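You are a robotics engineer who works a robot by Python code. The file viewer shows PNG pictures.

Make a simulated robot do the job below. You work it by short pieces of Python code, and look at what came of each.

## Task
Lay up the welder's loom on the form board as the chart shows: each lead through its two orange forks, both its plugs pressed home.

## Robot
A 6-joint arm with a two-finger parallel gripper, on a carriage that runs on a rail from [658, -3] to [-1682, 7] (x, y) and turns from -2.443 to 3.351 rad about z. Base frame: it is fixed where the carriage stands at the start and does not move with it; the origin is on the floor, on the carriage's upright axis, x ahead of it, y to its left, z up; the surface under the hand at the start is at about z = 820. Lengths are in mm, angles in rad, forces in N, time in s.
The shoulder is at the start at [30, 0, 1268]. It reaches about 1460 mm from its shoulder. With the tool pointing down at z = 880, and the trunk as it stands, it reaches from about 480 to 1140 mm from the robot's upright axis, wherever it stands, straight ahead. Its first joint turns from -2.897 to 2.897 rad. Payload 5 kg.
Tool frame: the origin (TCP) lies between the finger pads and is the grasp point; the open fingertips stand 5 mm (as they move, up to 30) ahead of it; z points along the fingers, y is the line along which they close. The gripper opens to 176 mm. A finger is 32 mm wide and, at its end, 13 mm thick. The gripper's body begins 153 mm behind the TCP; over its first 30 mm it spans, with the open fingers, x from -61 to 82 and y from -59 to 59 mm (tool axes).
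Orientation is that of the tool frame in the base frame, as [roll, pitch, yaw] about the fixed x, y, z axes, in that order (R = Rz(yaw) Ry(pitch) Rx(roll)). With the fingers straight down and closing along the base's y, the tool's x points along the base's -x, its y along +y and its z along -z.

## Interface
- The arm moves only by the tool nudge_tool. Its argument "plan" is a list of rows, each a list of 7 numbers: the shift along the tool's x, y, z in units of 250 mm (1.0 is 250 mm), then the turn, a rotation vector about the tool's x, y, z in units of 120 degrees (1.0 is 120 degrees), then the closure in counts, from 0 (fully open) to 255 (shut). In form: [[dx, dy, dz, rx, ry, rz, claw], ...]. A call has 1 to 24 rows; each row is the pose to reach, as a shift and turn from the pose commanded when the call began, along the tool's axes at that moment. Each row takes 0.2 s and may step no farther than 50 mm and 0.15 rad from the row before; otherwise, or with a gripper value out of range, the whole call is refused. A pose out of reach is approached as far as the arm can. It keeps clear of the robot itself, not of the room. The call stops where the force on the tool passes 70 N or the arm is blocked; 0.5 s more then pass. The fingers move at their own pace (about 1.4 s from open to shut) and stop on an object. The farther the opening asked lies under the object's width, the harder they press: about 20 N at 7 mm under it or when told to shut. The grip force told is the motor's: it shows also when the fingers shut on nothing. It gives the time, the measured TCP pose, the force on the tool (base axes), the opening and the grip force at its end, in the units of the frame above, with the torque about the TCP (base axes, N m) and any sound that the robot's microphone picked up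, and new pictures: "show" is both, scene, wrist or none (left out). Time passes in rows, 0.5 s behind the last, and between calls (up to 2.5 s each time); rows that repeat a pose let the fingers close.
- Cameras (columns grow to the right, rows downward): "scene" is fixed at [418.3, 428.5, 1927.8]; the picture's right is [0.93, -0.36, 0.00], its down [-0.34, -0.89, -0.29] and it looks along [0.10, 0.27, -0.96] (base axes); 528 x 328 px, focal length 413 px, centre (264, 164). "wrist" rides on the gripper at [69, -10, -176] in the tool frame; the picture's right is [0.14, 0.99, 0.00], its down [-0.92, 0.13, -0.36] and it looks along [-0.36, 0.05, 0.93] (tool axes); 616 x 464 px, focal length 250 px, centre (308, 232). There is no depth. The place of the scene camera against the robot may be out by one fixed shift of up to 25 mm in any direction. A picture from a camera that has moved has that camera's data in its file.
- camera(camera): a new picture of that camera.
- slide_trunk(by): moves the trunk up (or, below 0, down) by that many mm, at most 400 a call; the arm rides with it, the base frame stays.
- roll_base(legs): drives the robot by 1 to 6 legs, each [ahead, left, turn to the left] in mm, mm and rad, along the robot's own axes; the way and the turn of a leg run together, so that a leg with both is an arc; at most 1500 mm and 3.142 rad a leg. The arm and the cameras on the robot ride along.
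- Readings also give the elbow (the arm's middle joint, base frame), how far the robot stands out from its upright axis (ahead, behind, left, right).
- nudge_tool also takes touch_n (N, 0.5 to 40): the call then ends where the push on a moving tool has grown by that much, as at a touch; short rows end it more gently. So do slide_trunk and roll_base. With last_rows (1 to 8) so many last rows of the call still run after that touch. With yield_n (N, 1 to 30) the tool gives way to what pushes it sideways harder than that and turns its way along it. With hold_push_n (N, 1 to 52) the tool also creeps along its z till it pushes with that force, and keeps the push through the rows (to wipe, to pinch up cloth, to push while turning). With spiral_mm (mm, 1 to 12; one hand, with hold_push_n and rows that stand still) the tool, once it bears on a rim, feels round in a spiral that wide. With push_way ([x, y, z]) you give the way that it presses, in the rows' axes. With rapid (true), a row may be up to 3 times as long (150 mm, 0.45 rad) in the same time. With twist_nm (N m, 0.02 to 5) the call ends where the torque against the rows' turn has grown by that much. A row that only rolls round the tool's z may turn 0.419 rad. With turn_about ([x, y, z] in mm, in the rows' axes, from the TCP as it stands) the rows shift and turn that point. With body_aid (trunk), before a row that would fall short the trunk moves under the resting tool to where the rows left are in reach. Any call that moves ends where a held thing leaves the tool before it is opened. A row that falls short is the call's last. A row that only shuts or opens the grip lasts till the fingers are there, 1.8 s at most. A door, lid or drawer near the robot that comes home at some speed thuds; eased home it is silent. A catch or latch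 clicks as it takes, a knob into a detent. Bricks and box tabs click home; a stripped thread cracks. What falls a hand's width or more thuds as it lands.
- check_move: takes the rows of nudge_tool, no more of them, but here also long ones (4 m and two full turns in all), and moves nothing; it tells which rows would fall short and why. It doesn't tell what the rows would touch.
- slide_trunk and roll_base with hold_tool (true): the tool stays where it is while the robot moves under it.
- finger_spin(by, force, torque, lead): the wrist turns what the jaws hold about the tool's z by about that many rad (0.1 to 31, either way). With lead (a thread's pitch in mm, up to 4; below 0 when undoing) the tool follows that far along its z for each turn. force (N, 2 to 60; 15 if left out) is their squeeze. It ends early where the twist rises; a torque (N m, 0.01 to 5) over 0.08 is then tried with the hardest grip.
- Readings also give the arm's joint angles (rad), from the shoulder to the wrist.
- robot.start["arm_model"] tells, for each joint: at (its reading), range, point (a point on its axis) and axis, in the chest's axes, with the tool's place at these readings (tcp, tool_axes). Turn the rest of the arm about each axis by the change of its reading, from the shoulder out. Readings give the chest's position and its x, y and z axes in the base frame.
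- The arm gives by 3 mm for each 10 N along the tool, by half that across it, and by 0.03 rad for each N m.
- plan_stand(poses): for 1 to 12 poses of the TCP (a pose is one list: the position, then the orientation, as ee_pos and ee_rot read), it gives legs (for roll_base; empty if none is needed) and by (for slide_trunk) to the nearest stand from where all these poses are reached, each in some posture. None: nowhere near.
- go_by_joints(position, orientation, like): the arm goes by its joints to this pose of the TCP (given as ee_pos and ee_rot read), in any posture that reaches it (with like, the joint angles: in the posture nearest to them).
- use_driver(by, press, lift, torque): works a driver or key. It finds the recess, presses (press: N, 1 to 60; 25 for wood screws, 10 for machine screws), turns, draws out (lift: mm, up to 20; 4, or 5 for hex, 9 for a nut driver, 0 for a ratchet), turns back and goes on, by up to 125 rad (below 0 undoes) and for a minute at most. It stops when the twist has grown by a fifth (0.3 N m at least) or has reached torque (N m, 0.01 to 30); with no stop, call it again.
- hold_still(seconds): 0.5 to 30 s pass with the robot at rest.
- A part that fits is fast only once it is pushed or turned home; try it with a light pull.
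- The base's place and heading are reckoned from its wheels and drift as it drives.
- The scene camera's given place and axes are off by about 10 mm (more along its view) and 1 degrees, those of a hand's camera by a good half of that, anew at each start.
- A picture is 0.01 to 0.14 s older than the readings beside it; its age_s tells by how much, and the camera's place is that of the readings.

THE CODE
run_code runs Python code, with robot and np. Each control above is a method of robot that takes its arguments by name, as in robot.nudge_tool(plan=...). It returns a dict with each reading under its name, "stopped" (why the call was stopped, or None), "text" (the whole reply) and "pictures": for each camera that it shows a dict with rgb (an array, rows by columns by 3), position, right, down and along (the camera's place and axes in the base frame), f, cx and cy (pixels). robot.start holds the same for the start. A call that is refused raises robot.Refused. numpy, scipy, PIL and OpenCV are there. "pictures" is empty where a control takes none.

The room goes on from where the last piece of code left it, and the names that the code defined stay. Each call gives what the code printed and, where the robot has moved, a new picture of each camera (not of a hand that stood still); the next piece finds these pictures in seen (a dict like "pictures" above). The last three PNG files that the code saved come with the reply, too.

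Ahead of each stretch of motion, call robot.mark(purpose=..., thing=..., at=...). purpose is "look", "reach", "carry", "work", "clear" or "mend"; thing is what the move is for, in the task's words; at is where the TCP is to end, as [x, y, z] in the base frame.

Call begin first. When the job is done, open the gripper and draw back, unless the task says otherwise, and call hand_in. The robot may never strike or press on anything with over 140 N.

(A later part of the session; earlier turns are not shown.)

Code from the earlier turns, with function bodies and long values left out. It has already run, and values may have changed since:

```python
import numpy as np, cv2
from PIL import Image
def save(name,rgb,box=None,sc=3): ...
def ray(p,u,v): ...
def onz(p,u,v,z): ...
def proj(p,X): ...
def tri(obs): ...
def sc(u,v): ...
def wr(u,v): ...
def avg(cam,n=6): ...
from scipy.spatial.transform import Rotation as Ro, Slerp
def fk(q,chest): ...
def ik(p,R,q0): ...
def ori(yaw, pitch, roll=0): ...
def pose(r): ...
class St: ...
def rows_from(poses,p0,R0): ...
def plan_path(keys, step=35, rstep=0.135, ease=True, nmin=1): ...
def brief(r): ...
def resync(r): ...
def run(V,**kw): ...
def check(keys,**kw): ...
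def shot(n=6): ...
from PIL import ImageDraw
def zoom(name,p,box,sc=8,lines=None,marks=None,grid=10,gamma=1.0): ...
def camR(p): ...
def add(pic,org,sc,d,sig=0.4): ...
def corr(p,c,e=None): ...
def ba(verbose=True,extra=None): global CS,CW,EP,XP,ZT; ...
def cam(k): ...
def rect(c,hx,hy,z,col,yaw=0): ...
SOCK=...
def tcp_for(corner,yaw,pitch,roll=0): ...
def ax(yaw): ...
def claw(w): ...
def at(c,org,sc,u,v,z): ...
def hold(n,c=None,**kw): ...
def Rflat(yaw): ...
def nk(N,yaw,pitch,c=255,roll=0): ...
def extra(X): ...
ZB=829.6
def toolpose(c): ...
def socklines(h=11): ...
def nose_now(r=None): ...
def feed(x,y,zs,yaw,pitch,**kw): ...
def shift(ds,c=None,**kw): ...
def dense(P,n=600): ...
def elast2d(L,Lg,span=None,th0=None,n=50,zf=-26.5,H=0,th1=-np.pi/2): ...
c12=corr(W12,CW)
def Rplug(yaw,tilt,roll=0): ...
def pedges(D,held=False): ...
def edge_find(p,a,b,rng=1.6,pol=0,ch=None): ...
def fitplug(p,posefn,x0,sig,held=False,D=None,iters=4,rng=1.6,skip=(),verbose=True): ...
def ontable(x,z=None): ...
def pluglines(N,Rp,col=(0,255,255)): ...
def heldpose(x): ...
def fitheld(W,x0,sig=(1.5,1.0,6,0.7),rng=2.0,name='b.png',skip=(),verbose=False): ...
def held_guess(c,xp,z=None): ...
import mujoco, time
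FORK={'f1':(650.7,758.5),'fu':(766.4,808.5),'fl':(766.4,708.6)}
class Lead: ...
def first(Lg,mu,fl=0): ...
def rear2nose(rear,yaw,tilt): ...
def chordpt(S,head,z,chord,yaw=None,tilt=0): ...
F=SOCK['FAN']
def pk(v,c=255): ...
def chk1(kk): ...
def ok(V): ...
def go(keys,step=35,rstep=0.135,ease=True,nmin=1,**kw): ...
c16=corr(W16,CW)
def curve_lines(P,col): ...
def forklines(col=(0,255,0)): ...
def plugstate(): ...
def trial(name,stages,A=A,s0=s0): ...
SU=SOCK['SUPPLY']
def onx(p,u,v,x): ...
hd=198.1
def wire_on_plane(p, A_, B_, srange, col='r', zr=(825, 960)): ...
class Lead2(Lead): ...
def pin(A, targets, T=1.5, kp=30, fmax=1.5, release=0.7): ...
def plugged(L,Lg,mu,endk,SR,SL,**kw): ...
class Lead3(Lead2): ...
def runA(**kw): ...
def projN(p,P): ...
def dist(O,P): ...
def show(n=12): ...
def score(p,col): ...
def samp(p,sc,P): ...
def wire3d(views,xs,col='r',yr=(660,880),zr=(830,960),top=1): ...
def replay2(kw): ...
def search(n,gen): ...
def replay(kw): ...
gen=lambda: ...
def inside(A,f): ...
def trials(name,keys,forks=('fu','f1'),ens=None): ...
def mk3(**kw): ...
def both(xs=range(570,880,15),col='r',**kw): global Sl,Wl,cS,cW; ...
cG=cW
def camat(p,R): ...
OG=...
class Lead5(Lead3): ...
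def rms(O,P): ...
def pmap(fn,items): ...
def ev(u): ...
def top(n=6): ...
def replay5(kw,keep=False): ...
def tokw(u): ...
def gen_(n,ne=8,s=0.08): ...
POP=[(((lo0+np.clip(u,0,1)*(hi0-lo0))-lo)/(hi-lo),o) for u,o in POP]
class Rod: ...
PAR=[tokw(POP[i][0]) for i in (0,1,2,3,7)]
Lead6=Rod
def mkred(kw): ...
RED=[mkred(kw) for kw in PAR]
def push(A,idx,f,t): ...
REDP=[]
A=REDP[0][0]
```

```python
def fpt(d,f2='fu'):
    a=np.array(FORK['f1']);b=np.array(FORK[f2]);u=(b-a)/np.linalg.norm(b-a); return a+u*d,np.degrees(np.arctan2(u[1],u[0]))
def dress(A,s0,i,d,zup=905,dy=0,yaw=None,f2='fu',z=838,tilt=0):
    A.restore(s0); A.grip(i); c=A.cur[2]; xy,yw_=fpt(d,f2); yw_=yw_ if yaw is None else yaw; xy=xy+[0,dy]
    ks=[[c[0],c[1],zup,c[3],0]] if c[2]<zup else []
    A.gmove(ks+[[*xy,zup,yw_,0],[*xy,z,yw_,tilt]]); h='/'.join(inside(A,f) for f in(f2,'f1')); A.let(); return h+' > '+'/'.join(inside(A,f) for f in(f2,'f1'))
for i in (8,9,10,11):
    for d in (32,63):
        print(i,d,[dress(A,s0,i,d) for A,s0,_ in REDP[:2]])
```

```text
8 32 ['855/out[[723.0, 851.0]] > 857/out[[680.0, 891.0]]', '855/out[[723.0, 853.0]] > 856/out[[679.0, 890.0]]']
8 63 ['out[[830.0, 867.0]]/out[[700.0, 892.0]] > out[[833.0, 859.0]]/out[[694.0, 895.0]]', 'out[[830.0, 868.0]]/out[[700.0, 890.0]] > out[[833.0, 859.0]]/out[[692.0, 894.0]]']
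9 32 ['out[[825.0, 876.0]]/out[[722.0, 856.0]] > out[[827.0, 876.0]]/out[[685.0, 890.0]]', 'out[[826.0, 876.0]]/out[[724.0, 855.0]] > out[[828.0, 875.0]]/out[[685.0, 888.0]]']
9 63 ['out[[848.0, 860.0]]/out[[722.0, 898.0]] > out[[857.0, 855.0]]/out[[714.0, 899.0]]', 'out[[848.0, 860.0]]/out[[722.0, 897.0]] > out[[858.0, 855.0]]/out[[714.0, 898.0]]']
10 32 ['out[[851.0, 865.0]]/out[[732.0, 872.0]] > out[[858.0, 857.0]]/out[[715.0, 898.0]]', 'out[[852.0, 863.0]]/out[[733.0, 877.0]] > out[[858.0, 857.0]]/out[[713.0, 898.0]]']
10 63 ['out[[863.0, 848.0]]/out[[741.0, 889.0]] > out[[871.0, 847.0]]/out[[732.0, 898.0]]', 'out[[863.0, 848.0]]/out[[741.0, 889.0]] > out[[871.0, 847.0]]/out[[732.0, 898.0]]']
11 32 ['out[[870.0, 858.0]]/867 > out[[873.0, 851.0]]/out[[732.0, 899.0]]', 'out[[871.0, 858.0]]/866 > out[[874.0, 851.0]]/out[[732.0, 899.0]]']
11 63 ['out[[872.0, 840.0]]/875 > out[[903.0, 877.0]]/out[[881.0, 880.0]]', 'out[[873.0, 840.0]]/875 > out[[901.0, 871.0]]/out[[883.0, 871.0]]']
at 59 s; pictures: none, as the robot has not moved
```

```python
def tension(A):
    import numpy as _n
    e=A.d.efc_force[:6]; return float(_n.linalg.norm(e[:3]))
def taut_up(A,xy,yaw,T=1.0,z0=990):
    A.gmove([[*xy,z0,yaw,0]],settle=0.1); z=z0
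    while tension(A)<T and z<1100: z+=2; A.gmove([[*xy,z,yaw,0]],v=40,settle=0.02)
    return z
def st2(A,f2='fu'): return '/'.join(inside(A,f) for f in(f2,'f1'))
for i,xy in((9,(715,787)),(9,(700,782)),(8,(725,790)),(10,(700,782))):
    for A,s0,_ in REDP[:2]:
        A.restore(s0); A.grip(i); c=A.cur[2]; A.gmove([[c[0],c[1]+10,900,c[3],0]],settle=0); z=taut_up(A,xy,20,T=1.5,z0=980); out=[z]
        for zz in(950,920,890,860,838): A.gmove([[*xy,zz,20,0]],settle=0.2); out.append(st2(A))
        A.let(); print(i,xy,out,'>',st2(A))
```

```text
9 (715, 787) [1030, 'out[[828.0, 951.0]]/965', 'out[[839.0, 925.0]]/948', 'out[[848.0, 898.0]]/out[[739.0, 931.0]]', 'out[[851.0, 872.0]]/out[[733.0, 914.0]]', 'out[[849.0, 854.0]]/out[[730.0, 901.0]]'] > out[[862.0, 853.0]]/out[[719.0, 899.0]]
9 (715, 787) [1030, 'out[[827.0, 953.0]]/964', 'out[[837.0, 926.0]]/947', 'out[[847.0, 899.0]]/out[[740.0, 931.0]]', 'out[[851.0, 872.0]]/out[[733.0, 913.0]]', 'out[[848.0, 854.0]]/out[[731.0, 901.0]]'] > out[[862.0, 853.0]]/out[[719.0, 899.0]]
9 (700, 782) [1012, 'out[[827.0, 947.0]]/966', 'out[[839.0, 922.0]]/946', 'out[[846.0, 899.0]]/out[[740.0, 929.0]]', 'out[[847.0, 878.0]]/out[[728.0, 909.0]]', 'out[[844.0, 864.0]]/out[[722.0, 894.0]]'] > out[[853.0, 858.0]]/out[[710.0, 898.0]]
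9 (700, 782) [1014, 'out[[825.0, 949.0]]/965', 'out[[838.0, 924.0]]/945', 'out[[845.0, 900.0]]/out[[742.0, 927.0]]', 'out[[847.0, 878.0]]/out[[729.0, 908.0]]', 'out[[844.0, 864.0]]/out[[723.0, 892.0]]'] > out[[853.0, 858.0]]/out[[709.0, 897.0]]
8 (725, 790) [1006, '950/973', 'out[[824.0, 924.0]]/out[[739.0, 956.0]]', 'out[[831.0, 899.0]]/out[[724.0, 939.0]]', 'out[[834.0, 873.0]]/out[[715.0, 918.0]]', 'out[[832.0, 855.0]]/out[[713.0, 905.0]]'] > out[[846.0, 856.0]]/out[[705.0, 898.0]]
8 (725, 790) [1006, '951/973', 'out[[823.0, 925.0]]/out[[741.0, 955.0]]', 'out[[830.0, 899.0]]/out[[725.0, 938.0]]', 'out[[833.0, 874.0]]/out[[715.0, 918.0]]', 'out[[832.0, 855.0]]/out[[713.0, 904.0]]'] > out[[846.0, 856.0]]/out[[704.0, 897.0]]
10 (700, 782) [1032, 'out[[863.0, 903.0]]/959', 'out[[866.0, 881.0]]/940', 'out[[865.0, 861.0]]/921', 'out[[862.0, 843.0]]/901', 'out[[865.0, 849.0]]/out[[743.0, 880.0]]'] > out[[860.0, 860.0]]/out[[730.0, 900.0]]
10 (700, 782) [1032, 'out[[864.0, 912.0]]/959', 'out[[867.0, 887.0]]/940', 'out[[867.0, 866.0]]/920', 'out[[864.0, 846.0]]/900', 'out[[865.0, 848.0]]/out[[743.0, 882.0]]'] > out[[864.0, 859.0]]/out[[729.0, 899.0]]
at 59 s; pictures: none, as the robot has not moved
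```

```python
def zat(A,f):
    x,y=FORK[f]; P=A.pts(); s_=(P[:-1,0]-x)*(P[1:,0]-x)<0; best=None
    for j in np.where(s_)[0]:
        q=P[j]+(P[j+1]-P[j])*(x-P[j,0])/(P[j+1,0]-P[j,0])
        if abs(q[1]-y)<14: best=q[2] if best is None else min(best,q[2])
    return 920. if best is None else min(best,920.)
def feedrun(A,keys,f2='fu',v=90,log=None,settle=1.0):
    from scipy.interpolate import PchipInterpolator
    K=np.array([A.cur[1]]+[np.array(k,float) for k in keys]); T=np.r_[0,np.cumsum([max(np.linalg.norm((b-a)[:3])/v,np.linalg.norm((b-a)[3:])/50,.05) for a,b in zip(K[:-1],K[1:])])]
    X=PchipInterpolator(T,K)(np.linspace(0,T[-1],int(T[-1]*200))); Q=Ro.from_euler('ZYX',np.c_[X[:,3:5],0*X[:,0]],degrees=True).as_quat()[:,[3,0,1,2]]; Z=[]
    for j,(x,q) in enumerate(zip(X,Q)):
        A.d.mocap_pos[1]=x[:3]/1e3; A.d.mocap_quat[1]=q; A.step()
        if j%20==0: Z.append((zat(A,f2),zat(A,'f1'),tension(A)))
    A.cur[1]=K[-1]; A.wait(settle); Z.append((zat(A,f2),zat(A,'f1'),tension(A))); return np.array(Z)
def cmp(name,keys,ens=None,key='C',n=(0,1,3,5)):
    out=[]
    for j in n:
        A,K,o=RED[j]; A.restore(K[key]); Z=feedrun(A,keys); h=Z[len(Z)//2:]; P=A.pts()[11:]; out.append(f'max {h[:,0].max():.0f}/{h[:,1].max():.0f} end {Z[-1,0]:.0f}/{Z[-1,1]:.0f} pk{P[P[:,2].argmax()].round().astype(int).tolist()}')
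    print(name,out)
fin=[[*SU,851,180,90],[*SU,831,180,90]]
cmp('as done',[chordpt(F,hd,850,468,hd-2,45),chordpt(F,hd,864,464,hd-6,85),[492,711,848,187,90]]+fin)
cmp('low tilt long',[[440,695,838,198,10],[500,712,850,195,20],[540,726,852,188,55]]+fin)
cmp('tilt 45',[[440,695,838,198,45],[500,712,846,195,45],[540,726,852,188,65]]+fin)
cmp('hook',[chordpt(F,hd,864,474,hd,95),[492,711,848,187,90]]+fin)
cmp('hook +y',[chordpt(F,hd,864,474,hd,95),[480,750,848,180,90],[530,760,848,180,90]]+fin)
cmp('hook -y',[chordpt(F,hd,864,474,hd,95),[480,680,848,195,90],[530,700,848,190,90]]+fin)
cmp('high',[[440,695,860,198,10],[490,712,930,195,0],[545,726,950,188,20],[555,730,910,183,70]]+fin)
cmp('high2',[[440,695,850,198,0],[500,712,900,195,-20],[550,726,920,188,10],[560,730,890,183,60]]+fin)
```

```text
as done ['max 885/882 end 854/862 pk[609, 731, 937]', 'max 883/879 end 855/851 pk[585, 722, 935]', 'max 877/871 end 853/846 pk[579, 716, 938]', 'max 882/879 end 854/854 pk[610, 713, 935]']
low tilt long ['max 920/920 end 920/920 pk[587, 783, 912]', 'max 920/837 end 920/837 pk[594, 720, 901]', 'max 920/841 end 920/841 pk[593, 719, 896]', 'max 920/838 end 920/838 pk[594, 716, 894]']
tilt 45 ['max 868/838 end 868/837 pk[600, 705, 917]', 'max 867/837 end 866/837 pk[597, 704, 918]', 'max 873/836 end 872/836 pk[598, 700, 920]', 'max 920/838 end 920/838 pk[601, 701, 911]']
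hook ['max 883/878 end 858/844 pk[597, 705, 924]', 'max 881/876 end 858/844 pk[596, 705, 924]', 'max 877/872 end 856/843 pk[597, 702, 925]', 'max 880/878 end 855/845 pk[592, 706, 928]']
hook +y ['max 883/878 end 859/839 pk[600, 699, 917]', 'max 882/876 end 857/844 pk[596, 702, 922]', 'max 876/868 end 856/842 pk[598, 699, 922]', 'max 880/920 end 845/920 pk[605, 699, 915]']
hook -y ['max 883/879 end 858/845 pk[596, 707, 926]', 'max 881/876 end 857/844 pk[596, 704, 923]', 'max 877/871 end 854/852 pk[614, 715, 939]', 'max 880/878 end 855/849 pk[591, 710, 930]']
high ['max 920/845 end 920/845 pk[607, 716, 912]', 'max 920/838 end 920/838 pk[585, 713, 907]', 'max 920/838 end 920/838 pk[584, 710, 903]', 'max 920/839 end 920/839 pk[582, 713, 906]']
high2 ['max 920/847 end 920/847 pk[593, 722, 902]', 'max 920/839 end 920/839 pk[593, 716, 901]', 'max 920/838 end 920/838 pk[594, 711, 891]', 'max 920/836 end 920/836 pk[573, 722, 888]']
at 59 s; pictures: none, as the robot has not moved
```

```python
import copy
from scipy.interpolate import PchipInterpolator
def envxml():
    env=f'<geom type="plane" pos="0 0 {(ZB-12)/1e3}" size="3 3 1" contype="10" conaffinity="5"/><geom type="box" pos="0.7213 0.7585 {(ZB-6)/1e3}" size="0.25 0.12 0.006" contype="10" conaffinity="5"/>'
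    env+='<geom type="box" pos="0.722 0.9825 0.9675" euler="56 0 0" size="0.25 0.15 0.002" contype="10" conaffinity="5"/>'
    for x,y in FORK.values():
        for d in(-14,14): env+=f'<geom type="capsule" fromto="{x/1e3} {(y+d)/1e3} {ZB/1e3} {x/1e3} {(y+d)/1e3} 0.8695" size="0.004" contype="2" conaffinity="1"/>'
        env+=f'<geom type="box" pos="{x/1e3} {y/1e3} {(ZB+1.5)/1e3}" size="0.007 0.019 0.0015" contype="2" conaffinity="1"/>'
    for x,y in SOCK.values(): env+=f'<geom type="box" pos="{x/1e3} {y/1e3} {(ZB+5.5)/1e3}" size="0.009 0.011 0.0055" contype="2" conaffinity="1"/>'
    return env
LEN={'r':490,'k':490,'y':516,'b':516}; F2={'r':'fu','b':'fu','y':'fl','k':'fl'}; SR={'r':'FAN','b':'LAMP','y':'SWITCH','k':'SHUNT'}; SL={'r':'SUPPLY','b':'SENSE','y':'RELAY','k':'DRIVER'}
class Loom:
    def __init__(s,cols,par,prev=None):
        s.cols=cols; s.par=par; P=par; lam=.03; EI=lam*9.81*(P['Lg']/1e3)**3; sb=P['stub']/1e3; bodies=''; eq=''; s.N={}; lim=[]
        for ci,c in enumerate(cols):
            L=LEN[c]; n=19 if L<500 else 20; s.N[c]=n; h=(L-2*P['stub'])/n/1e3; k=EI/h; bit=16<<ci; oth=(16|32|64|128)^bit
            J=lambda kk:''.join(f'<joint type="hinge" axis="{a}" stiffness="{kk*(P["GJ"] if j==0 else 1)}" damping="{k*.03}" armature="3e-7"/>' for j,a in enumerate(("1 0 0","0 0 1","0 1 0")))
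            cw=f'contype="{1|bit}" conaffinity="{2|oth}"'; cp=f'contype="{4|bit}" conaffinity="{8|oth}"'; b=''
            for i in range(n):
                b+=f'<body name="{c}{i}" pos="{-0.014-sb if i==0 else -h} 0 0">'+J(P['endk']*k if i==0 else k)+f'<geom type="capsule" fromto="0 0 0 {-h} 0 0" size="0.002" mass="{lam*h}" {cw}/>'
            b+=f'<body name="{c}B" pos="{-h} 0 0" euler="0 0 180">'+J(P['endk']*k)+f'<geom type="box" pos="{0.014+sb} 0 0" size="0.014 0.008 0.006" mass="0.01" {cp}/><geom type="capsule" fromto="0 0 0 {sb} 0 0" size="0.002" mass="1e-4" {cw}/><site name="{c}nB" pos="{0.028+sb} 0 0"/></body>'+'</body>'*n
            bodies+=f'<body name="{c}mA" mocap="true"><site name="{c}mA"/></body><body name="{c}mB" mocap="true"><site name="{c}mB"/></body><body name="{c}A"><freejoint/><geom type="box" size="0.014 0.008 0.006" mass="0.01" {cp}/><geom type="capsule" fromto="-0.014 0 0 {-0.014-sb} 0 0" size="0.002" mass="1e-4" {cw}/><site name="{c}nA" pos="0.014 0 0"/>{b}</body>'
            eq+=''.join(f'<weld site1="{c}n{e}" site2="{c}m{e}" solref="0.004 1" solimp="0.99 0.999 0.001" torquescale="0.1" active="{a}"/>' for e,a in(('A','true'),('B','false')))
            l=np.full(n+1,P['ky']*h); l[[0,-1]]*=P['ey']; lim+=list(l)
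        s.m=mujoco.MjModel.from_xml_string(f'<mujoco><option timestep="0.001" integrator="implicitfast" cone="elliptic" impratio="20"/><default><geom friction="{P["mu"]} 0 0" solref="0.004 1"/></default><worldbody>{envxml()}{bodies}</worldbody><equality>{eq}</equality></mujoco>')
        s.d=mujoco.MjData(s.m); s.lim=np.array(lim); s.qi=np.array([s.m.jnt_qposadr[j] for j in range(s.m.njnt) if s.m.jnt_type[j]==3]).reshape(-1,3); s.bi=s.qi[:,1:]; s.qp=np.zeros(s.bi.shape); s.g=min(1,.005/P['tau']); s.cur={}
        s.ID={c:[s.m.body(f'{c}{i}').id for i in range(s.N[c])]+[s.m.body(c+'B').id] for c in cols}; s.c=cols[-1]
        if prev is not None:
            n=prev.m.nq; s.d.qpos[:n]=prev.d.qpos; s.qp[:len(prev.qp)]=prev.qp; k=prev.m.nmocap; s.d.mocap_pos[:k]=prev.d.mocap_pos; s.d.mocap_quat[:k]=prev.d.mocap_quat; s.d.eq_active[:k]=prev.d.eq_active; s.cur=copy.deepcopy(prev.cur); s.m.qpos_spring[s.bi]=s.qp*(1-P['eta'])
    q=Lead.q
    def ix(s,e): return 2*s.cols.index(s.c)+e
    def setm(s,e,v): s.cur[s.c,e]=np.array(v,float); s.d.mocap_pos[s.ix(e)]=np.array(v[:3])/1e3; s.d.mocap_quat[s.ix(e)]=s.q(v[3],v[4])
    def step(s,n=5):
        mujoco.mj_step(s.m,s.d,n); e=s.d.qpos[s.bi]-s.qp; m=np.sqrt((e*e).sum(1)); s.qp+=s.g*e*(np.maximum(m-s.lim,0)/(m+1e-12))[:,None]; s.m.qpos_spring[s.bi]=s.qp*(1-s.par['eta'])
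    wait=Lead3.wait; cross=Lead.cross
    def lay(s,N,yaw,lineyaw):
        a=s.m.jnt_qposadr[s.m.body(s.c+'A').jntadr[0]]; s.d.qpos[a:a+3]=(np.array(N)-14*ax(yaw))/1e3; s.d.qpos[a+3:a+7]=s.q(yaw,0); s.d.qpos[a+8]=np.radians(lineyaw-yaw); s.setm(0,np.r_[N,yaw,0]); s.wait(.2)
    def plugB(s):
        S=s.d.site(s.c+'nB'); y,t,ro=Ro.from_matrix(S.xmat.reshape(3,3)).as_euler('ZYX',degrees=True); return np.r_[S.xpos*1e3,y%360,t]
    def grabB(s): s.setm(1,s.plugB()); s.d.eq_active[s.ix(1)]=1
    def dropB(s): s.d.eq_active[s.ix(1)]=0; s.wait(.6)
    def pts(s,c=None): return s.d.xpos[s.ID[c or s.c]]*1e3
    def z(s,f,c=None):
        o=s.c; s.c=c or o; v=zat(s,f); s.c=o; return v
    def T(s):
        j=6*int(s.d.eq_active[:s.ix(0)].sum()); return float(np.linalg.norm(s.d.efc_force[j:j+3]))
    def move(s,e,keys,v=110,settle=.4):
        K=np.array([s.cur[s.c,e]]+[np.array(k,float) for k in keys]); T=np.r_[0,np.cumsum([max(np.linalg.norm((b-a)[:3])/v,np.linalg.norm((b-a)[3:])/50,.05) for a,b in zip(K[:-1],K[1:])])]
        X=PchipInterpolator(T,K)(np.linspace(0,T[-1],max(2,int(T[-1]*200)))); Q=Ro.from_euler('ZYX',np.c_[X[:,3:5],0*X[:,0]],degrees=True).as_quat()[:,[3,0,1,2]]; i=s.ix(e); Z=[]
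        for j,(x,q) in enumerate(zip(X,Q)):
            s.d.mocap_pos[i]=x[:3]/1e3; s.d.mocap_quat[i]=q; s.step()
            if j%20==0: Z.append((s.z(F2[s.c]),s.z('f1'),s.T()))
        s.cur[s.c,e]=K[-1]; s.wait(settle); Z.append((s.z(F2[s.c]),s.z('f1'),s.T())); s.Z=np.array(Z); return s.Z
    def state(s): return copy.copy(s.d),copy.deepcopy(s.cur),s.qp.copy(),s.c
    def restore(s,x): s.d=copy.copy(x[0]); s.cur=copy.deepcopy(x[1]); s.qp=x[2].copy(); s.c=x[3]; s.m.qpos_spring[s.bi]=s.qp*(1-s.par['eta'])
    def peak(s,c=None): P=s.pts(c)[11:]; return P[P[:,2].argmax()].round().astype(int).tolist()
    def line(s): x=FORK[F2[s.c]][0]; return f'{s.cross(x)}{s.cross(650.7)} T{s.Z[:,2].max():.1f}'
    def all(s): return ' '.join(f'{c}:{s.z(F2[c],c):.0f}/{s.z("f1",c):.0f}{s.peak(c)}' for c in s.cols)
def draw(Ms,name='a.png',sc=1.5):
    W_=int(620*sc);H_=int(400*sc);H2=int(170*sc); im=Image.new('RGB',(W_*len(Ms),H_+H2),'white'); d=ImageDraw.Draw(im); CO={'r':'red','b':'blue','y':(200,160,0),'k':'black'}
    for i,M in enumerate(Ms):
        T=lambda p:(i*W_+(p[0]-350)*sc,(930-p[1])*sc); U=lambda p:(i*W_+(p[0]-350)*sc,H_+H2-(p[2]-815)*sc)
        d.rectangle([T((471,878)),T((971,638))],outline='grey')
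        for x,y in SOCK.values(): d.rectangle([T((x-9,y+11)),T((x+9,y-11))],outline='grey'); d.rectangle([U((x-6,0,859)),U((x+6,0,ZB))],outline='grey')
        for x,y in FORK.values():
            d.rectangle([U((x-4,0,873)),U((x+4,0,ZB))],outline='orange')
            for e in(-14,14): d.ellipse([T((x-4,y+e+4)),T((x+4,y+e-4))],fill='orange')
        for c,P in M.items(): d.line([T(p) for p in P],fill=CO[c],width=3); d.line([U(p) for p in P],fill=CO[c],width=2)
    im.save(name)
def snap(M): return {c:M.pts(c).copy() for c in M.cols}
def red_to_G(par):
    M=Loom(['r'],par); M.lay([1030,643,ZB-6],7.8,3.9)
    M.move(0,[[1025,645,870,7.8,4],[985,690,960,6,25],[925,780,1000,2,58],[888,836,930,0,86],[882,839,868,0,90],[881.6,839.3,831,0,90]],v=140,settle=1); M.grabB()
    M.move(1,[[506,599,825,202,9],chordpt(F,211.5,865,438,203,12),chordpt(F,211,920,455,205,22),chordpt(F,209.2,985,461,204,35),chordpt(F,203.5,995,462,201,58),chordpt(F,197.5,985,462,197.5,75)],v=160)
    M.move(1,[chordpt(F,hd,930,469,hd,45),chordpt(F,hd,875,475,hd,22),chordpt(F,hd,840,478,hd,12),chordpt(F,hd,840,489,hd,12)],settle=1)
    M.move(1,[chordpt(F,hd,842,464,hd,12),chordpt(F,hd,850,468,hd-2,45),chordpt(F,hd,864,464,hd-6,85)]); M.move(1,[[462,702,846,190,88],[492,711,848,187,90]],v=80); s0=M.state()
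    for f in (0,0.01,0.02,0.03,0.04):
        M.restore(s0)
        for i in(13,14): M.d.xfrc_applied[M.ID['r'][i],:3]=[f,-f*.2,f*.6]
        M.move(1,[[530,724,849,183,90]],v=80,settle=0); M.d.xfrc_applied[:]=0; M.move(1,[[*SU,851,180,90]],v=80)
        if M.z('f1')>900: break
    print(f,M.line(),round(rms(OG,projN(cG,dense(M.pts()))),1)); return M
PARS=[PAR[0],PAR[1],PAR[3],PAR[5]]
t0=time.time(); MG=[red_to_G(p) for p in PARS]; SG=[M.state() for M in MG]; print(time.time()-t0)
draw([snap(MG[0])])
```

```text
0.01 [[803.0, 853.0]][[683.0, 902.0]] T0.2 2.5
0.01 [[803.0, 852.0]][[681.0, 901.0]] T0.2 3.4
0.04 [[801.0, 853.0]][[751.0, 849.0]] T0.2 8.4
0 [[897.0, 902.0]][[885.0, 926.0]] T0.2 27.0
21.447672843933105
at 59 s; pictures: a.png
```

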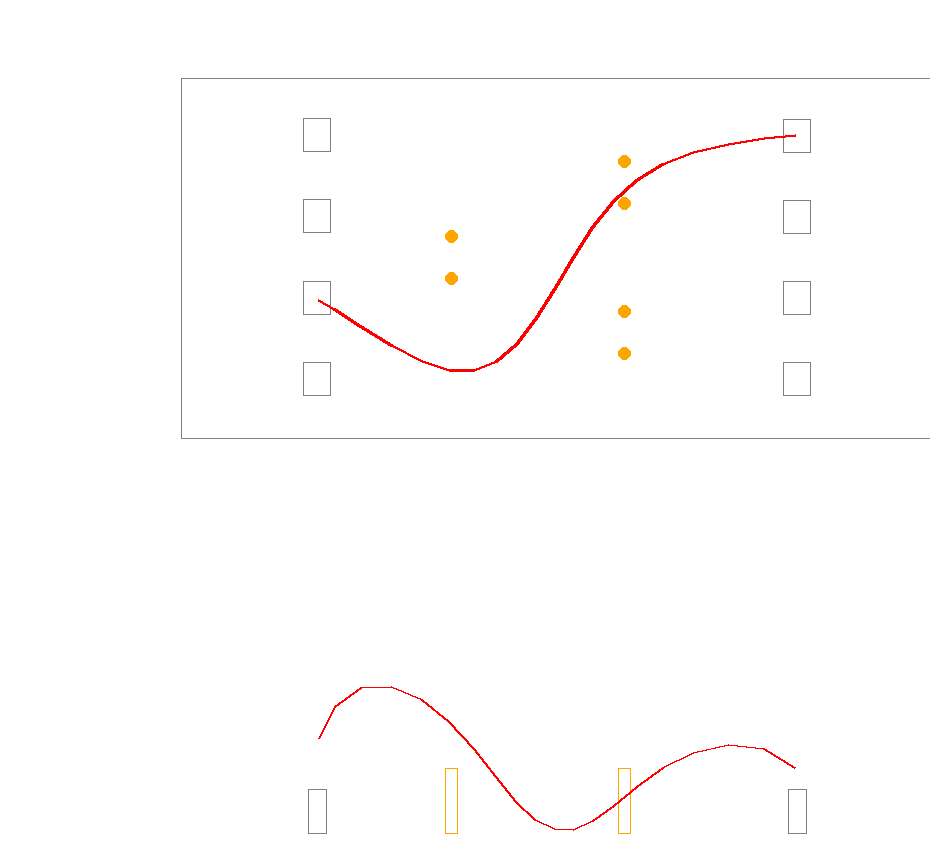

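```python
SR_={}
for j,(M,s0) in enumerate(zip(MG,SG)):
    M.restore(s0); M.move(1,[[510,718,865,187,88],chordpt(F,198,915,468,195,75),chordpt(F,197.5,905,474,197,60)]); a=M.line()
    M.move(1,[chordpt(F,hd,860,477,hd,35),chordpt(F,hd,840,484,hd,20)]); print(a,M.line()); SR_[j]=M.state()
def margin(M,c=None):
    # least upward tug (N) near a fork that frees the lead for good
    c=c or M.c; s0=M.state(); out=[]
    for f in (F2[c],'f1'):
        P=M.pts(c); i=np.linalg.norm(P[:,:2]-FORK[f],axis=1).argmin(); res='>.2'
        for F_ in (.03,.06,.1,.2):
            M.restore(s0); M.d.xfrc_applied[M.ID[c][i],2]=F_; M.wait(.5); M.d.xfrc_applied[:]=0; M.wait(.6)
            if M.z(F2[c],c)>872 or M.z('f1',c)>872: res=F_; break
        out.append(res)
    M.restore(s0); return out
def rfeed(name,keys,js=(0,1,2,3),mg=True):
    out=[]
    for j in js:
        M=MG[j]; M.restore(SR_[j]); Z=M.move(1,keys+fin,v=90,settle=.8); out.append(f'max{Z[:,0].max():.0f}/{Z[:,1].max():.0f} {M.all()} {margin(M) if mg and Z[-1,:2].max()<873 else ""}')
    print(name,*out,sep='\n    ')
for tl in (50,62,75):
    rfeed(f'tilt {tl}',[[440,695,838,198,tl*0.75],[500,712,847,195,tl],[540,726,851,187,(tl+90)/2]])
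```

```text
[[803.0, 885.0]][[766.0, 889.0]] T0.2 [[804.0, 866.0]][[765.0, 851.0]] T1.1
[[804.0, 881.0]][[767.0, 882.0]] T0.2 [[803.0, 866.0]][[765.0, 851.0]] T0.9
[[803.0, 880.0]][[767.0, 884.0]] T0.2 [[803.0, 863.0]][[765.0, 848.0]] T0.7
[[804.0, 887.0]][[766.0, 890.0]] T0.2 [[804.0, 866.0]][[766.0, 850.0]] T0.6
tilt 50
    max920/850 r:920/838[601, 706, 914] 
    max920/851 r:920/838[600, 704, 914] 
    max867/848 r:861/837[593, 701, 925] [0.06, 0.2]
    max920/850 r:920/838[579, 716, 911] 
tilt 62
    max870/850 r:866/837[597, 705, 920] [0.06, 0.2]
    max870/851 r:866/837[597, 704, 919] [0.06, '>.2']
    max864/848 r:859/840[590, 704, 929] [0.06, 0.2]
    max874/850 r:873/837[594, 705, 921] 
tilt 75
    max870/851 r:860/848[590, 717, 932] [0.06, 0.2]
    max870/851 r:860/847[590, 715, 930] [0.06, 0.2]
    max864/848 r:855/848[584, 712, 935] [0.06, 0.2]
    max869/850 r:861/846[587, 713, 931] [0.1, 0.2]
at 59 s; pictures: none, as the robot has not moved
```

```python
REDF=[[440,695,838,198,56],[500,712,847,195,75],[540,726,851,187,82]]+fin
MR=[]
for j in range(4):
    M=MG[j]; M.restore(SR_[j]); M.move(1,REDF,v=90,settle=.8); MR.append(M)
INIT={'y':([1020,575,ZB-6],1,0),'b':([964.8,534,ZB-6],-4,-3.2),'k':([987.6,496.7,ZB-6],-1,0.2)}
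def right_carry(prev,c):
    M=Loom(prev.cols+[c],prev.par,prev); N,yaw,ly=INIT[c]; M.lay(N,yaw,ly); x,y=SOCK[SR[c]]
    M.move(0,[[N[0]-4,N[1],865,yaw,4],[(N[0]+x)/2+25,N[1]*.65+y*.35,930,0,35],[x+15,y-20,915,0,75],[x,y,868,0,90],[x,y,831,0,90]],v=140,settle=.8); return M
def polar(C,head,R_,z,yaw=None,tilt=0): return rear2nose([*(np.array(C)+R_*ax(head)[:2]),z],head if yaw is None else yaw,tilt)
t0=time.time(); MY=[right_carry(MR[j],'y') for j in (0,2)]; SY=[M.state() for M in MY]
for M in MY: print(M.plugB().round(),M.line(),M.all())
print(time.time()-t0)
SW=SOCK['SWITCH']; FL=(766.4,716.3)
def stagesY(M,zt=1040,Rt=265):
    M.grabB(); b=M.plugB(); out=[]
    M.move(1,[[b[0],b[1],870,b[3],10],chordpt(SW,198,950,492,198,15),chordpt(SW,192,940,495,192,15)]); out.append(M.line())
    M.move(1,[chordpt(SW,192,845,510,192,12)]); out.append(M.line()); sn=[snap(M)]
    M.move(1,[polar(FL,192,350,930,tilt=10),polar(FL,190,Rt,zt,tilt=5)]); out.append(M.line()); sn.append(snap(M))
    M.move(1,[polar(FL,172,Rt,zt,tilt=5),polar(FL,157,Rt,zt,tilt=5)]); out.append(M.line()); sn.append(snap(M))
    M.move(1,[polar(FL,157,345,940,tilt=15),polar(FL,157,382,850,tilt=20)]); out.append(M.line()); sn.append(snap(M))
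    return out,sn
for M,s0 in zip(MY,SY):
    M.restore(s0); o,sn=stagesY(M); print(*o,M.all(),sep='\n')
draw(sn[1:3],'a.png',1.1); draw([sn[0],sn[3]],'b.png',1.1); print(time.time()-t0)
```

```text
[449. 575. 824. 180.  -0.] [[616.0, 861.0]][[583.0, 820.0]] T0.4 r:860/848[590, 717, 932] y:920/920[708, 594, 829]
[449. 575. 824. 180.  -0.] [[610.0, 858.0]][[580.0, 820.0]] T0.4 r:855/848[584, 712, 935] y:920/920[708, 590, 828]
7.354422330856323
[[707.0, 903.0]][[682.0, 895.0]] T0.2
[[709.0, 870.0]][[683.0, 856.0]] T0.8
[[717.0, 863.0]][[698.0, 851.0]] T0.8
[[693.0, 876.0]][[695.0, 876.0]] T0.2
[[745.0, 896.0]][[760.0, 900.0]] T0.2
r:843/920[571, 771, 900] y:920/900[592, 772, 904]
[[707.0, 898.0]][[682.0, 887.0]] T0.2
[[708.0, 867.0]][[683.0, 853.0]] T0.5
[[717.0, 855.0]][[698.0, 846.0]] T0.5
[[701.0, 867.0]][[698.0, 868.0]] T0.2
[[747.0, 894.0]][[770.0, 898.0]] T0.2
r:844/873[546, 792, 904] y:920/898[574, 794, 906]
21.196189403533936
at 59 s; pictures: a.png, b.png
```

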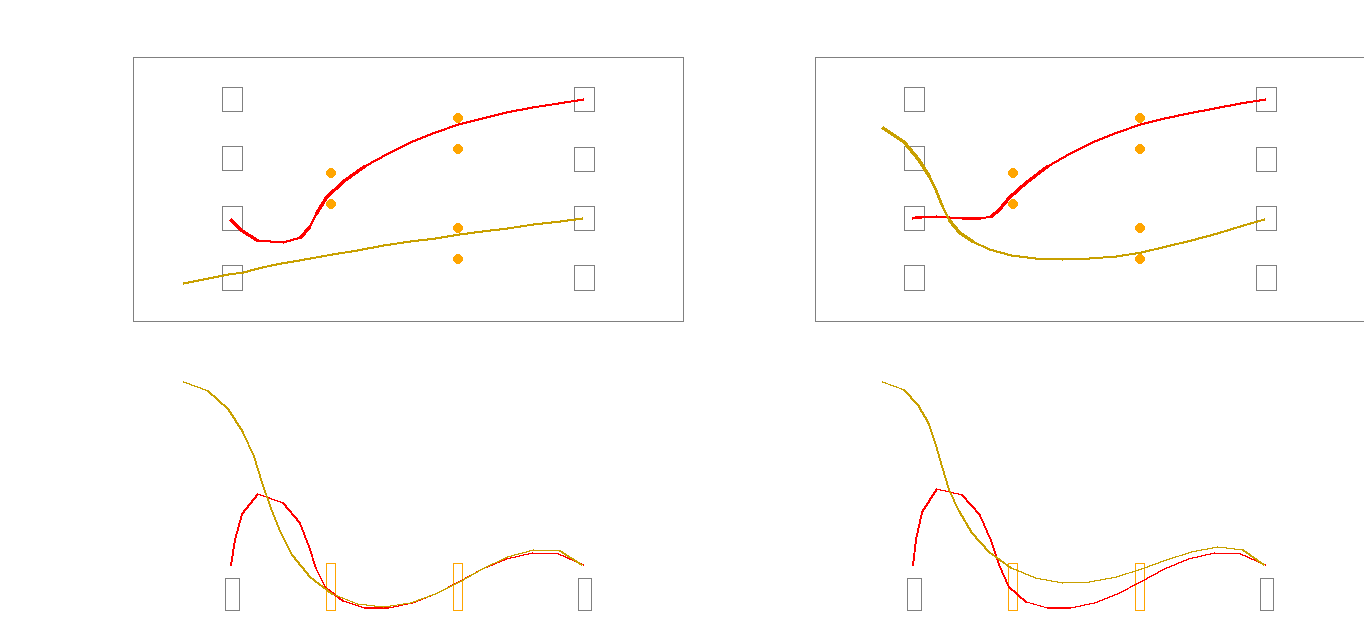

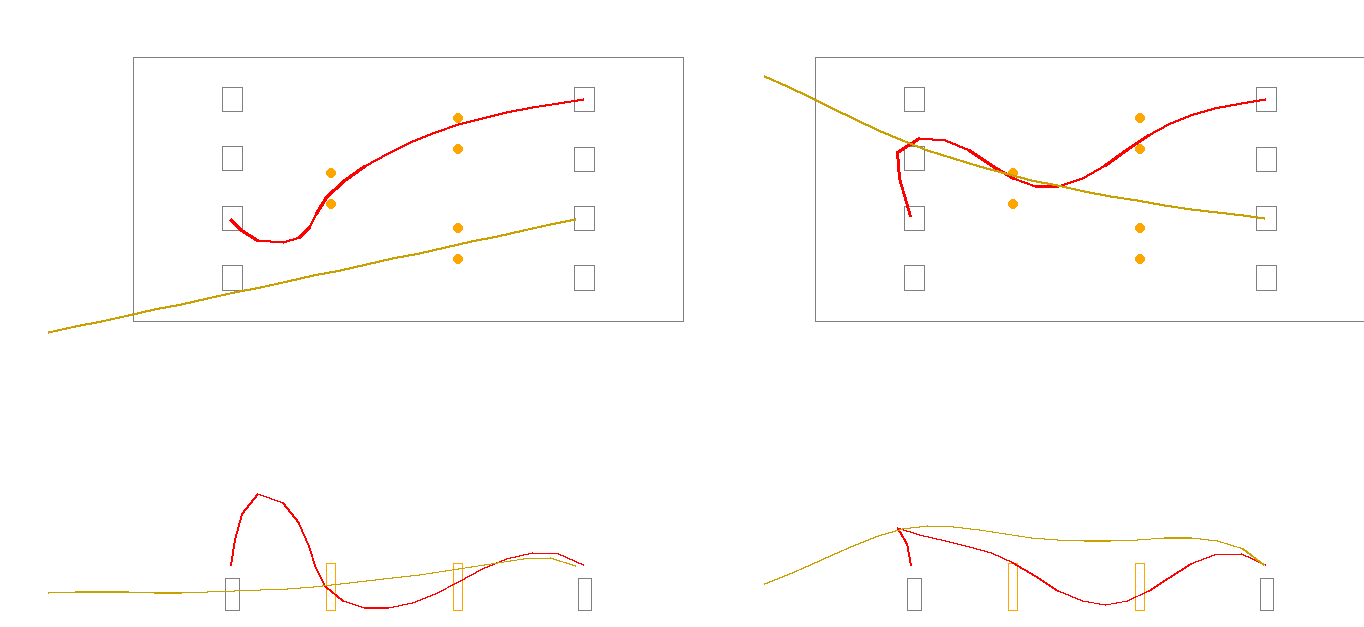

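```python
print('neighbour chart corner',onz(c16,478,100,830).round(),onz(c12,1088/2,428/2,830).round(),onz(c12,1088/2,428/2,843).round(), 'cone',onz(c16,404,40,818).round())
def park_red(j,mu=None):
    M=MG[j]; M.restore(SR_[j]); M.move(1,[np.r_[chordpt(F,hd,830,480,hd,8)[:2],825,hd,8]]); M.dropB(); return M
MP=[park_red(j) for j in range(4)]
for M in MP: print(M.plugB().round(),M.all())
MY=[right_carry(MP[j],'y') for j in (0,2,3)]; SY=[M.state() for M in MY]
def stagesY(M,R_=388,zl=850,zh=900,h1=190):
    M.grabB(); b=M.plugB(); out=[]
    M.move(1,[[b[0],b[1],870,b[3],10],chordpt(SW,197,935,497,197,15),chordpt(SW,h1,930,497,h1,15)]); out.append(M.line())
    M.move(1,[chordpt(SW,h1,zl,512,h1,15)]); out.append(M.line())
    M.move(1,[polar(FL,180,R_,zl,tilt=15),polar(FL,169,R_,zl+5,tilt=15)]); out.append(M.line())
    M.move(1,[polar(FL,164,R_-2,zh,tilt=15),polar(FL,159,R_-2,zh,tilt=15)]); out.append(M.line()+f' maxfl{M.Z[:,0].max():.0f}')
    M.move(1,[polar(FL,158,R_,840,tilt=15)]); out.append(M.line())
    return out
for M,s0 in zip(MY,SY):
    for mu in (None,0.5):
        M.restore(s0); f0=M.m.geom_friction.copy()
        if mu: M.m.geom_friction[:,0]=mu
        print(mu,*stagesY(M),M.all(),sep=' | '); M.m.geom_friction[:]=f0
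```

```text
neighbour chart corner [292. 839. 830.] [302. 839. 830.] [325. 826. 843.] cone [280. 732. 818.]
[404. 683. 824. 198.   8.] r:870/848[627, 757, 847]
[402. 683. 824. 198.   8.] r:869/848[625, 757, 846]
[403. 683. 824. 198.  10.] r:866/845[508, 717, 844]
[401. 682. 823. 198.  12.] r:869/850[623, 757, 847]
None | [[710.0, 898.0]][[689.0, 888.0]] T0.2 | [[712.0, 869.0]][[691.0, 858.0]] T2.3 | [[717.0, 872.0]][[734.0, 853.0]] T2.3 | [[730.0, 876.0]][[738.0, 864.0]] T0.3 maxfl920 | [[730.0, 876.0]][[738.0, 862.0]] T0.3 | r:870/848[628, 758, 846] y:920/920[613, 753, 857]
0.5 | [[710.0, 898.0]][[689.0, 888.0]] T0.2 | [[712.0, 869.0]][[691.0, 858.0]] T2.3 | [[733.0, 874.0]][[738.0, 851.0]] T2.3 | [[731.0, 875.0]][[738.0, 862.0]] T0.3 maxfl920 | [[731.0, 875.0]][[738.0, 860.0]] T0.3 | r:871/846[630, 759, 844] y:920/920[613, 753, 855]
None | [[708.0, 892.0]][[686.0, 881.0]] T0.2 | [[712.0, 868.0]][[691.0, 857.0]] T0.8 | [[717.0, 867.0]][[734.0, 849.0]] T0.8 | [[717.0, 869.0]][[738.0, 862.0]] T0.3 maxfl869 | [[717.0, 869.0]][[738.0, 859.0]] T0.4 | r:866/844[626, 756, 843] y:869/920[613, 754, 855]
0.5 | [[708.0, 892.0]][[686.0, 881.0]] T0.2 | [[712.0, 868.0]][[691.0, 857.0]] T0.8 | [[717.0, 868.0]][[734.0, 850.0]] T0.8 | [[717.0, 871.0]][[738.0, 864.0]] T0.3 maxfl871 | [[730.0, 875.0]][[738.0, 861.0]] T0.3 | r:865/838[515, 715, 848] y:920/920[612, 752, 856]
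None | [[707.0, 899.0]][[685.0, 889.0]] T0.2 | [[713.0, 871.0]][[692.0, 859.0]] T1.9 | [[732.0, 876.0]][[738.0, 853.0]] T1.9 | [[729.0, 872.0]][[738.0, 857.0]] T0.3 maxfl920 | [[729.0, 874.0]][[738.0, 856.0]] T0.3 | r:870/849[624, 757, 847] y:920/920[613, 753, 852]
0.5 | [[707.0, 899.0]][[685.0, 889.0]] T0.2 | [[713.0, 871.0]][[692.0, 859.0]] T1.9 | [[732.0, 875.0]][[738.0, 853.0]] T1.9 | [[729.0, 875.0]][[738.0, 862.0]] T0.3 maxfl920 | [[729.0, 876.0]][[738.0, 861.0]] T0.3 | r:871/847[627, 758, 845] y:920/920[612, 752, 855]
at 59 s; pictures: none, as the robot has not moved
```

```python
_from=mujoco.MjModel.from_xml_string
class Loom2(Loom):
    def __init__(s,cols,par,prev=None):
        s.cols=cols; s.par=par; P=par; lam=.03; EI=lam*9.81*(P['Lg']/1e3)**3; sb=P['stub']/1e3; bodies=''; eq=''; eg=''; s.N={}; lim=[]; s.gi={}
        for ci,c in enumerate(cols):
            L=LEN[c]; n=19 if L<500 else 20; s.N[c]=n; h=(L-2*P['stub'])/n/1e3; k=EI/h; bit=16<<ci; oth=(16|32|64|128)^bit
            J=lambda kk:''.join(f'<joint type="hinge" axis="{a}" stiffness="{kk*(P["GJ"] if j==0 else 1)}" damping="{k*.03}" armature="3e-7"/>' for j,a in enumerate(("1 0 0","0 0 1","0 1 0")))
            cw=f'contype="{1|bit}" conaffinity="{2|oth}"'; cp=f'contype="{4|bit}" conaffinity="{8|oth}"'; b=''
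            for i in range(n):
                b+=f'<body name="{c}{i}" pos="{-0.014-sb if i==0 else -h} 0 0">'+J(P['endk']*k if i==0 else k)+f'<geom type="capsule" fromto="0 0 0 {-h} 0 0" size="0.002" mass="{lam*h}" {cw}/><site name="{c}g{i}" pos="{-h/2} 0 0"/>'
                if i<11: s.gi[c,i]=2*len(cols)+len(s.gi); eg+=f'<weld site1="{c}g{i}" site2="mG" solref="0.004 1" solimp="0.99 0.999 0.001" torquescale="0.1" active="false"/>'
            b+=f'<body name="{c}B" pos="{-h} 0 0" euler="0 0 180">'+J(P['endk']*k)+f'<geom type="box" pos="{0.014+sb} 0 0" size="0.014 0.008 0.006" mass="0.01" {cp}/><geom type="capsule" fromto="0 0 0 {sb} 0 0" size="0.002" mass="1e-4" {cw}/><site name="{c}nB" pos="{0.028+sb} 0 0"/></body>'+'</body>'*n
            bodies+=f'<body name="{c}mA" mocap="true"><site name="{c}mA"/></body><body name="{c}mB" mocap="true"><site name="{c}mB"/></body><body name="{c}A"><freejoint/><geom type="box" size="0.014 0.008 0.006" mass="0.01" {cp}/><geom type="capsule" fromto="-0.014 0 0 {-0.014-sb} 0 0" size="0.002" mass="1e-4" {cw}/><site name="{c}nA" pos="0.014 0 0"/>{b}</body>'
            eq+=''.join(f'<weld site1="{c}n{e}" site2="{c}m{e}" solref="0.004 1" solimp="0.99 0.999 0.001" torquescale="0.1" active="{a}"/>' for e,a in(('A','true'),('B','false')))
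            l=np.full(n+1,P['ky']*h); l[[0,-1]]*=P['ey']; lim+=list(l)
        s.m=_from(f'<mujoco><option timestep="0.001" integrator="implicitfast" cone="elliptic" impratio="20"/><default><geom friction="{P["mu"]} 0 0" solref="0.004 1"/></default><worldbody>{envxml()}{bodies}<body name="mG" mocap="true"><site name="mG"/></body></worldbody><equality>{eq}{eg}</equality></mujoco>')
        s.d=mujoco.MjData(s.m); s.lim=np.array(lim); s.qi=np.array([s.m.jnt_qposadr[j] for j in range(s.m.njnt) if s.m.jnt_type[j]==3]).reshape(-1,3); s.bi=s.qi[:,1:]; s.qp=np.zeros(s.bi.shape); s.g=min(1,.005/P['tau']); s.cur={}
        s.ID={c:[s.m.body(f'{c}{i}').id for i in range(s.N[c])]+[s.m.body(c+'B').id] for c in cols}; s.c=cols[-1]
        if prev is not None:
            n=prev.m.nq; s.d.qpos[:n]=prev.d.qpos; s.qp[:len(prev.qp)]=prev.qp; k=2*len(prev.cols); s.d.mocap_pos[:k]=prev.d.mocap_pos[:k]; s.d.mocap_quat[:k]=prev.d.mocap_quat[:k]; s.d.eq_active[:k]=prev.d.eq_active[:k]; s.cur=copy.deepcopy(prev.cur); s.m.qpos_spring[s.bi]=s.qp*(1-P['eta'])
    def gpos(s,i): return s.d.site(f'{s.c}g{i}').xpos*1e3
    def dress(s,i,deltas,v=70,hold=.3):
        # deltas: dx,dy,dz,dyaw,dtilt from the grip pose
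        S=s.d.site(f'{s.c}g{i}'); p0=S.xpos.copy(); R0=Ro.from_matrix(S.xmat.reshape(3,3)); K=np.array([[0]*5]+deltas,float); s.d.eq_active[s.gi[s.c,i]]=1
        T=np.r_[0,np.cumsum([max(np.linalg.norm((b-a)[:3])/v,np.linalg.norm((b-a)[3:])/50,.05) for a,b in zip(K[:-1],K[1:])])]
        X=PchipInterpolator(T,K)(np.linspace(0,T[-1],int(T[-1]*200))); Q=(Ro.from_euler('ZY',X[:,3:5],degrees=True)*R0).as_quat()[:,[3,0,1,2]]; Z=[]
        for j,(x,q) in enumerate(zip(X,Q)):
            s.d.mocap_pos[-1]=p0+x[:3]/1e3; s.d.mocap_quat[-1]=q; s.step()
            if j%20==0: Z.append((s.z(F2[s.c]),s.z('f1'),s.T()))
        s.wait(hold); h=s.z(F2[s.c]); s.d.eq_active[s.gi[s.c,i]]=0; s.wait(.8); s.Z=np.array(Z); return h
Loom_=Loom
def right_carry(prev,c):
    M=Loom2(prev.cols+[c],prev.par,prev); N,yaw,ly=INIT[c]; M.lay(N,yaw,ly); x,y=SOCK[SR[c]]
    M.move(0,[[N[0]-4,N[1],865,yaw,4],[(N[0]+x)/2+25,N[1]*.65+y*.35,930,0,35],[x+15,y-20,915,0,75],[x,y,868,0,90],[x,y,831,0,90]],v=140,settle=.8); return M
def aside(j):
    M=MG[j]; M.restore(SG[j]); M.move(1,[[515,735,880,185,85],chordpt(F,190,950,468,188,65),chordpt(F,178,945,470,178,40)]); a=M.line()
    M.move(1,[chordpt(F,178,850,472,178,20),np.r_[chordpt(F,178,830,470,178,5)[:2],824.5,178,5]]); M.dropB(); print(a,M.line(),M.plugB().round()); return M
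MP=[aside(j) for j in range(4)]
MB=[right_carry(MP[j],'b') for j in range(4)]
LA=SOCK['LAMP']; F1m=(650.7,750.5); F1p=(650.7,766.5); SB=[]
for M in MB:
    M.grabB(); b=M.plugB(); print(b.round(),end=' ')
    M.move(1,[[b[0],b[1],865,b[3],10],chordpt(LA,200,950,497,198,20),chordpt(LA,187.5,945,497,187.5,20)]); print(M.line(),end=' | ')
    M.move(1,[chordpt(LA,187.5,842,511,187.5,15)]); print(M.line()); SB.append(M.state())
draw([snap(MB[0])])
```

```text
[[841.0, 888.0]][[844.0, 890.0]] T0.2 [[844.0, 874.0]][[848.0, 846.0]] T0.2 [385. 857. 824. 178.   7.]
[[840.0, 887.0]][[843.0, 888.0]] T0.2 [[844.0, 873.0]][[850.0, 837.0]] T0.2 [385. 857. 824. 178.   7.]
[[841.0, 882.0]][[845.0, 885.0]] T0.2 [[842.0, 869.0]][[847.0, 842.0]] T0.2 [385. 857. 823. 178.  12.]
[[837.0, 887.0]][[841.0, 887.0]] T0.2 [[839.0, 880.0]][[844.0, 851.0]] T0.2 [385. 857. 823. 178.  12.]
[429. 559. 824. 205.  -0.] [[768.0, 897.0]][[752.0, 891.0]] T0.2 | [[771.0, 869.0]][[756.0, 855.0]] T1.4
[426. 559. 824. 205.  -0.] [[768.0, 894.0]][[751.0, 887.0]] T0.2 | [[772.0, 868.0]][[756.0, 854.0]] T0.9
[424. 558. 824. 205.  -0.] [[768.0, 889.0]][[751.0, 880.0]] T0.2 | [[770.0, 867.0]][[755.0, 852.0]] T0.5
[425. 561. 824. 205.  -0.] [[767.0, 900.0]][[750.0, 894.0]] T0.2 | [[772.0, 871.0]][[756.0, 856.0]] T0.7
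at 59 s; pictures: a.png
```

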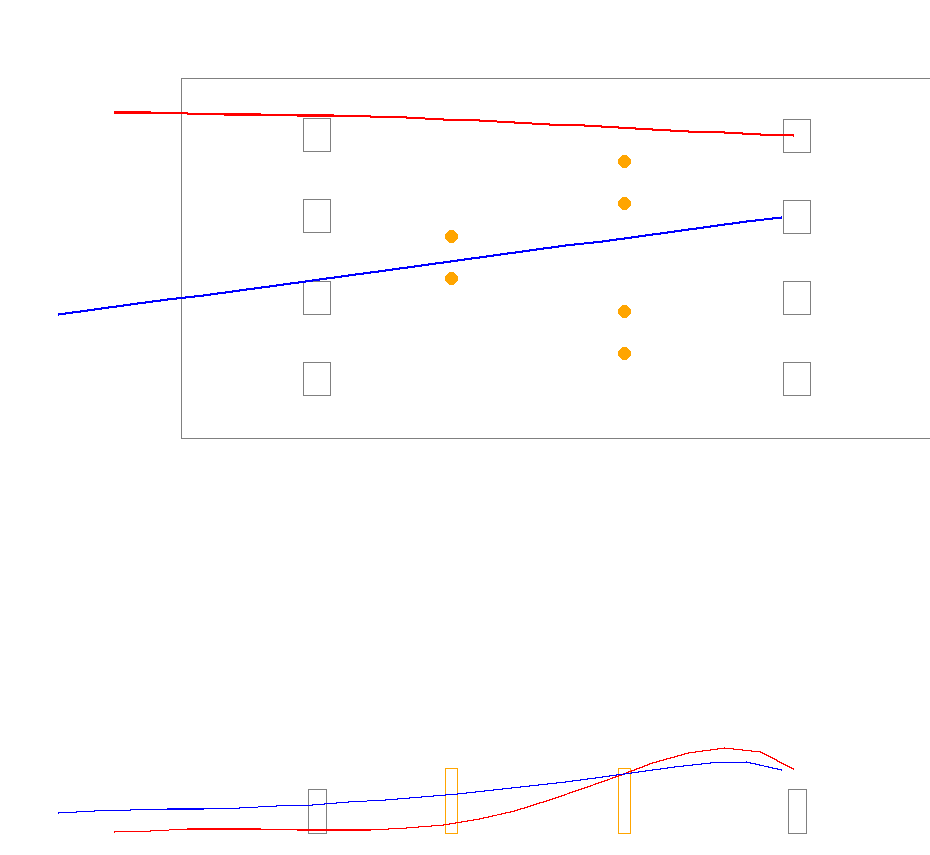

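```python
MP=[park_red(j) for j in range(4)]; SP=[M.state() for M in MP]
MY=[right_carry(MP[j],'y') for j in range(4)]; SY=[]
for M in MY:
    M.grabB(); b=M.plugB()
    M.move(1,[[b[0],b[1],870,b[3],10],chordpt(SW,197,945,499,197,15),chordpt(SW,173.2,945,499,173.2,15)]); print(M.line(),end=' | ')
    M.move(1,[chordpt(SW,173.2,842,512,173.2,15)]); print(M.line(),M.all()); SY.append(M.state())
RE=SOCK['RELAY']; SE=SOCK['SENSE']; DR=SOCK['DRIVER']
def fin_(S): return [[*S,851,180,90],[*S,831,180,90]]
def feeds(Ms,Ss,name,keys,js=(0,2),pic=None):
    sn=[]; print(name)
    for j in js:
        M=Ms[j]; M.restore(Ss[j]); Z=M.move(1,keys,v=90,settle=.8); print(f'    maxf1 {Z[:,1].max():.0f} T{Z[:,2].max():.1f}',M.line(),M.all()); sn.append(snap(M))
    if pic: draw(sn,pic,1.1)
feeds(MY,SY,'direct',[[420,800,840,172,56],[490,818,847,172,75],[540,834,851,177,82]]+fin_(RE),pic='a.png')
feeds(MY,SY,'swing156',[polar(F1p,156,262,842,tilt=25),[445,868,845,160,56],[505,858,849,168,75],[542,846,851,176,82]]+fin_(RE),pic='b.png')
feeds(MY,SY,'inner',[[420,780,840,175,56],[490,770,847,180,75],[540,800,855,180,82]]+fin_(RE),pic='c.png')
```

```text
[[744.0, 901.0]][[758.0, 898.0]] T0.2 | [[744.0, 867.0]][[759.0, 854.0]] T2.5 r:870/848[628, 758, 846] y:920/854[605, 764, 851]
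[[744.0, 900.0]][[757.0, 895.0]] T0.2 | [[744.0, 867.0]][[758.0, 854.0]] T1.9 r:869/848[626, 757, 846] y:920/854[605, 764, 851]
[[742.0, 896.0]][[756.0, 891.0]] T0.2 | [[744.0, 866.0]][[758.0, 853.0]] T0.7 r:866/845[510, 714, 843] y:920/853[605, 763, 849]
[[740.0, 901.0]][[754.0, 897.0]] T0.2 | [[743.0, 870.0]][[758.0, 856.0]] T1.7 r:870/849[624, 757, 847] y:920/856[605, 763, 852]
direct
    maxf1 854 T2.5 [[767.0, 862.0]][[751.0, 839.0]] T2.5 r:870/848[628, 758, 846] y:920/839[556, 792, 922]
    maxf1 859 T0.7 [[729.0, 855.0]][[750.0, 858.0]] T0.7 r:866/843[536, 720, 843] y:920/858[572, 792, 944]
swing156
    maxf1 856 T3.7 [[763.0, 864.0]][[751.0, 839.0]] T3.7 r:871/847[630, 757, 845] y:920/839[554, 793, 922]
    maxf1 852 T1.5 [[760.0, 858.0]][[751.0, 836.0]] T1.5 r:866/842[514, 711, 844] y:920/836[551, 793, 921]
inner
    maxf1 859 T2.5 [[729.0, 859.0]][[750.0, 859.0]] T2.5 r:870/848[628, 758, 846] y:920/859[576, 790, 942]
    maxf1 853 T0.7 [[731.0, 853.0]][[750.0, 853.0]] T0.7 r:866/843[536, 720, 843] y:920/853[564, 790, 941]
at 59 s; pictures: a.png, b.png, c.png
```

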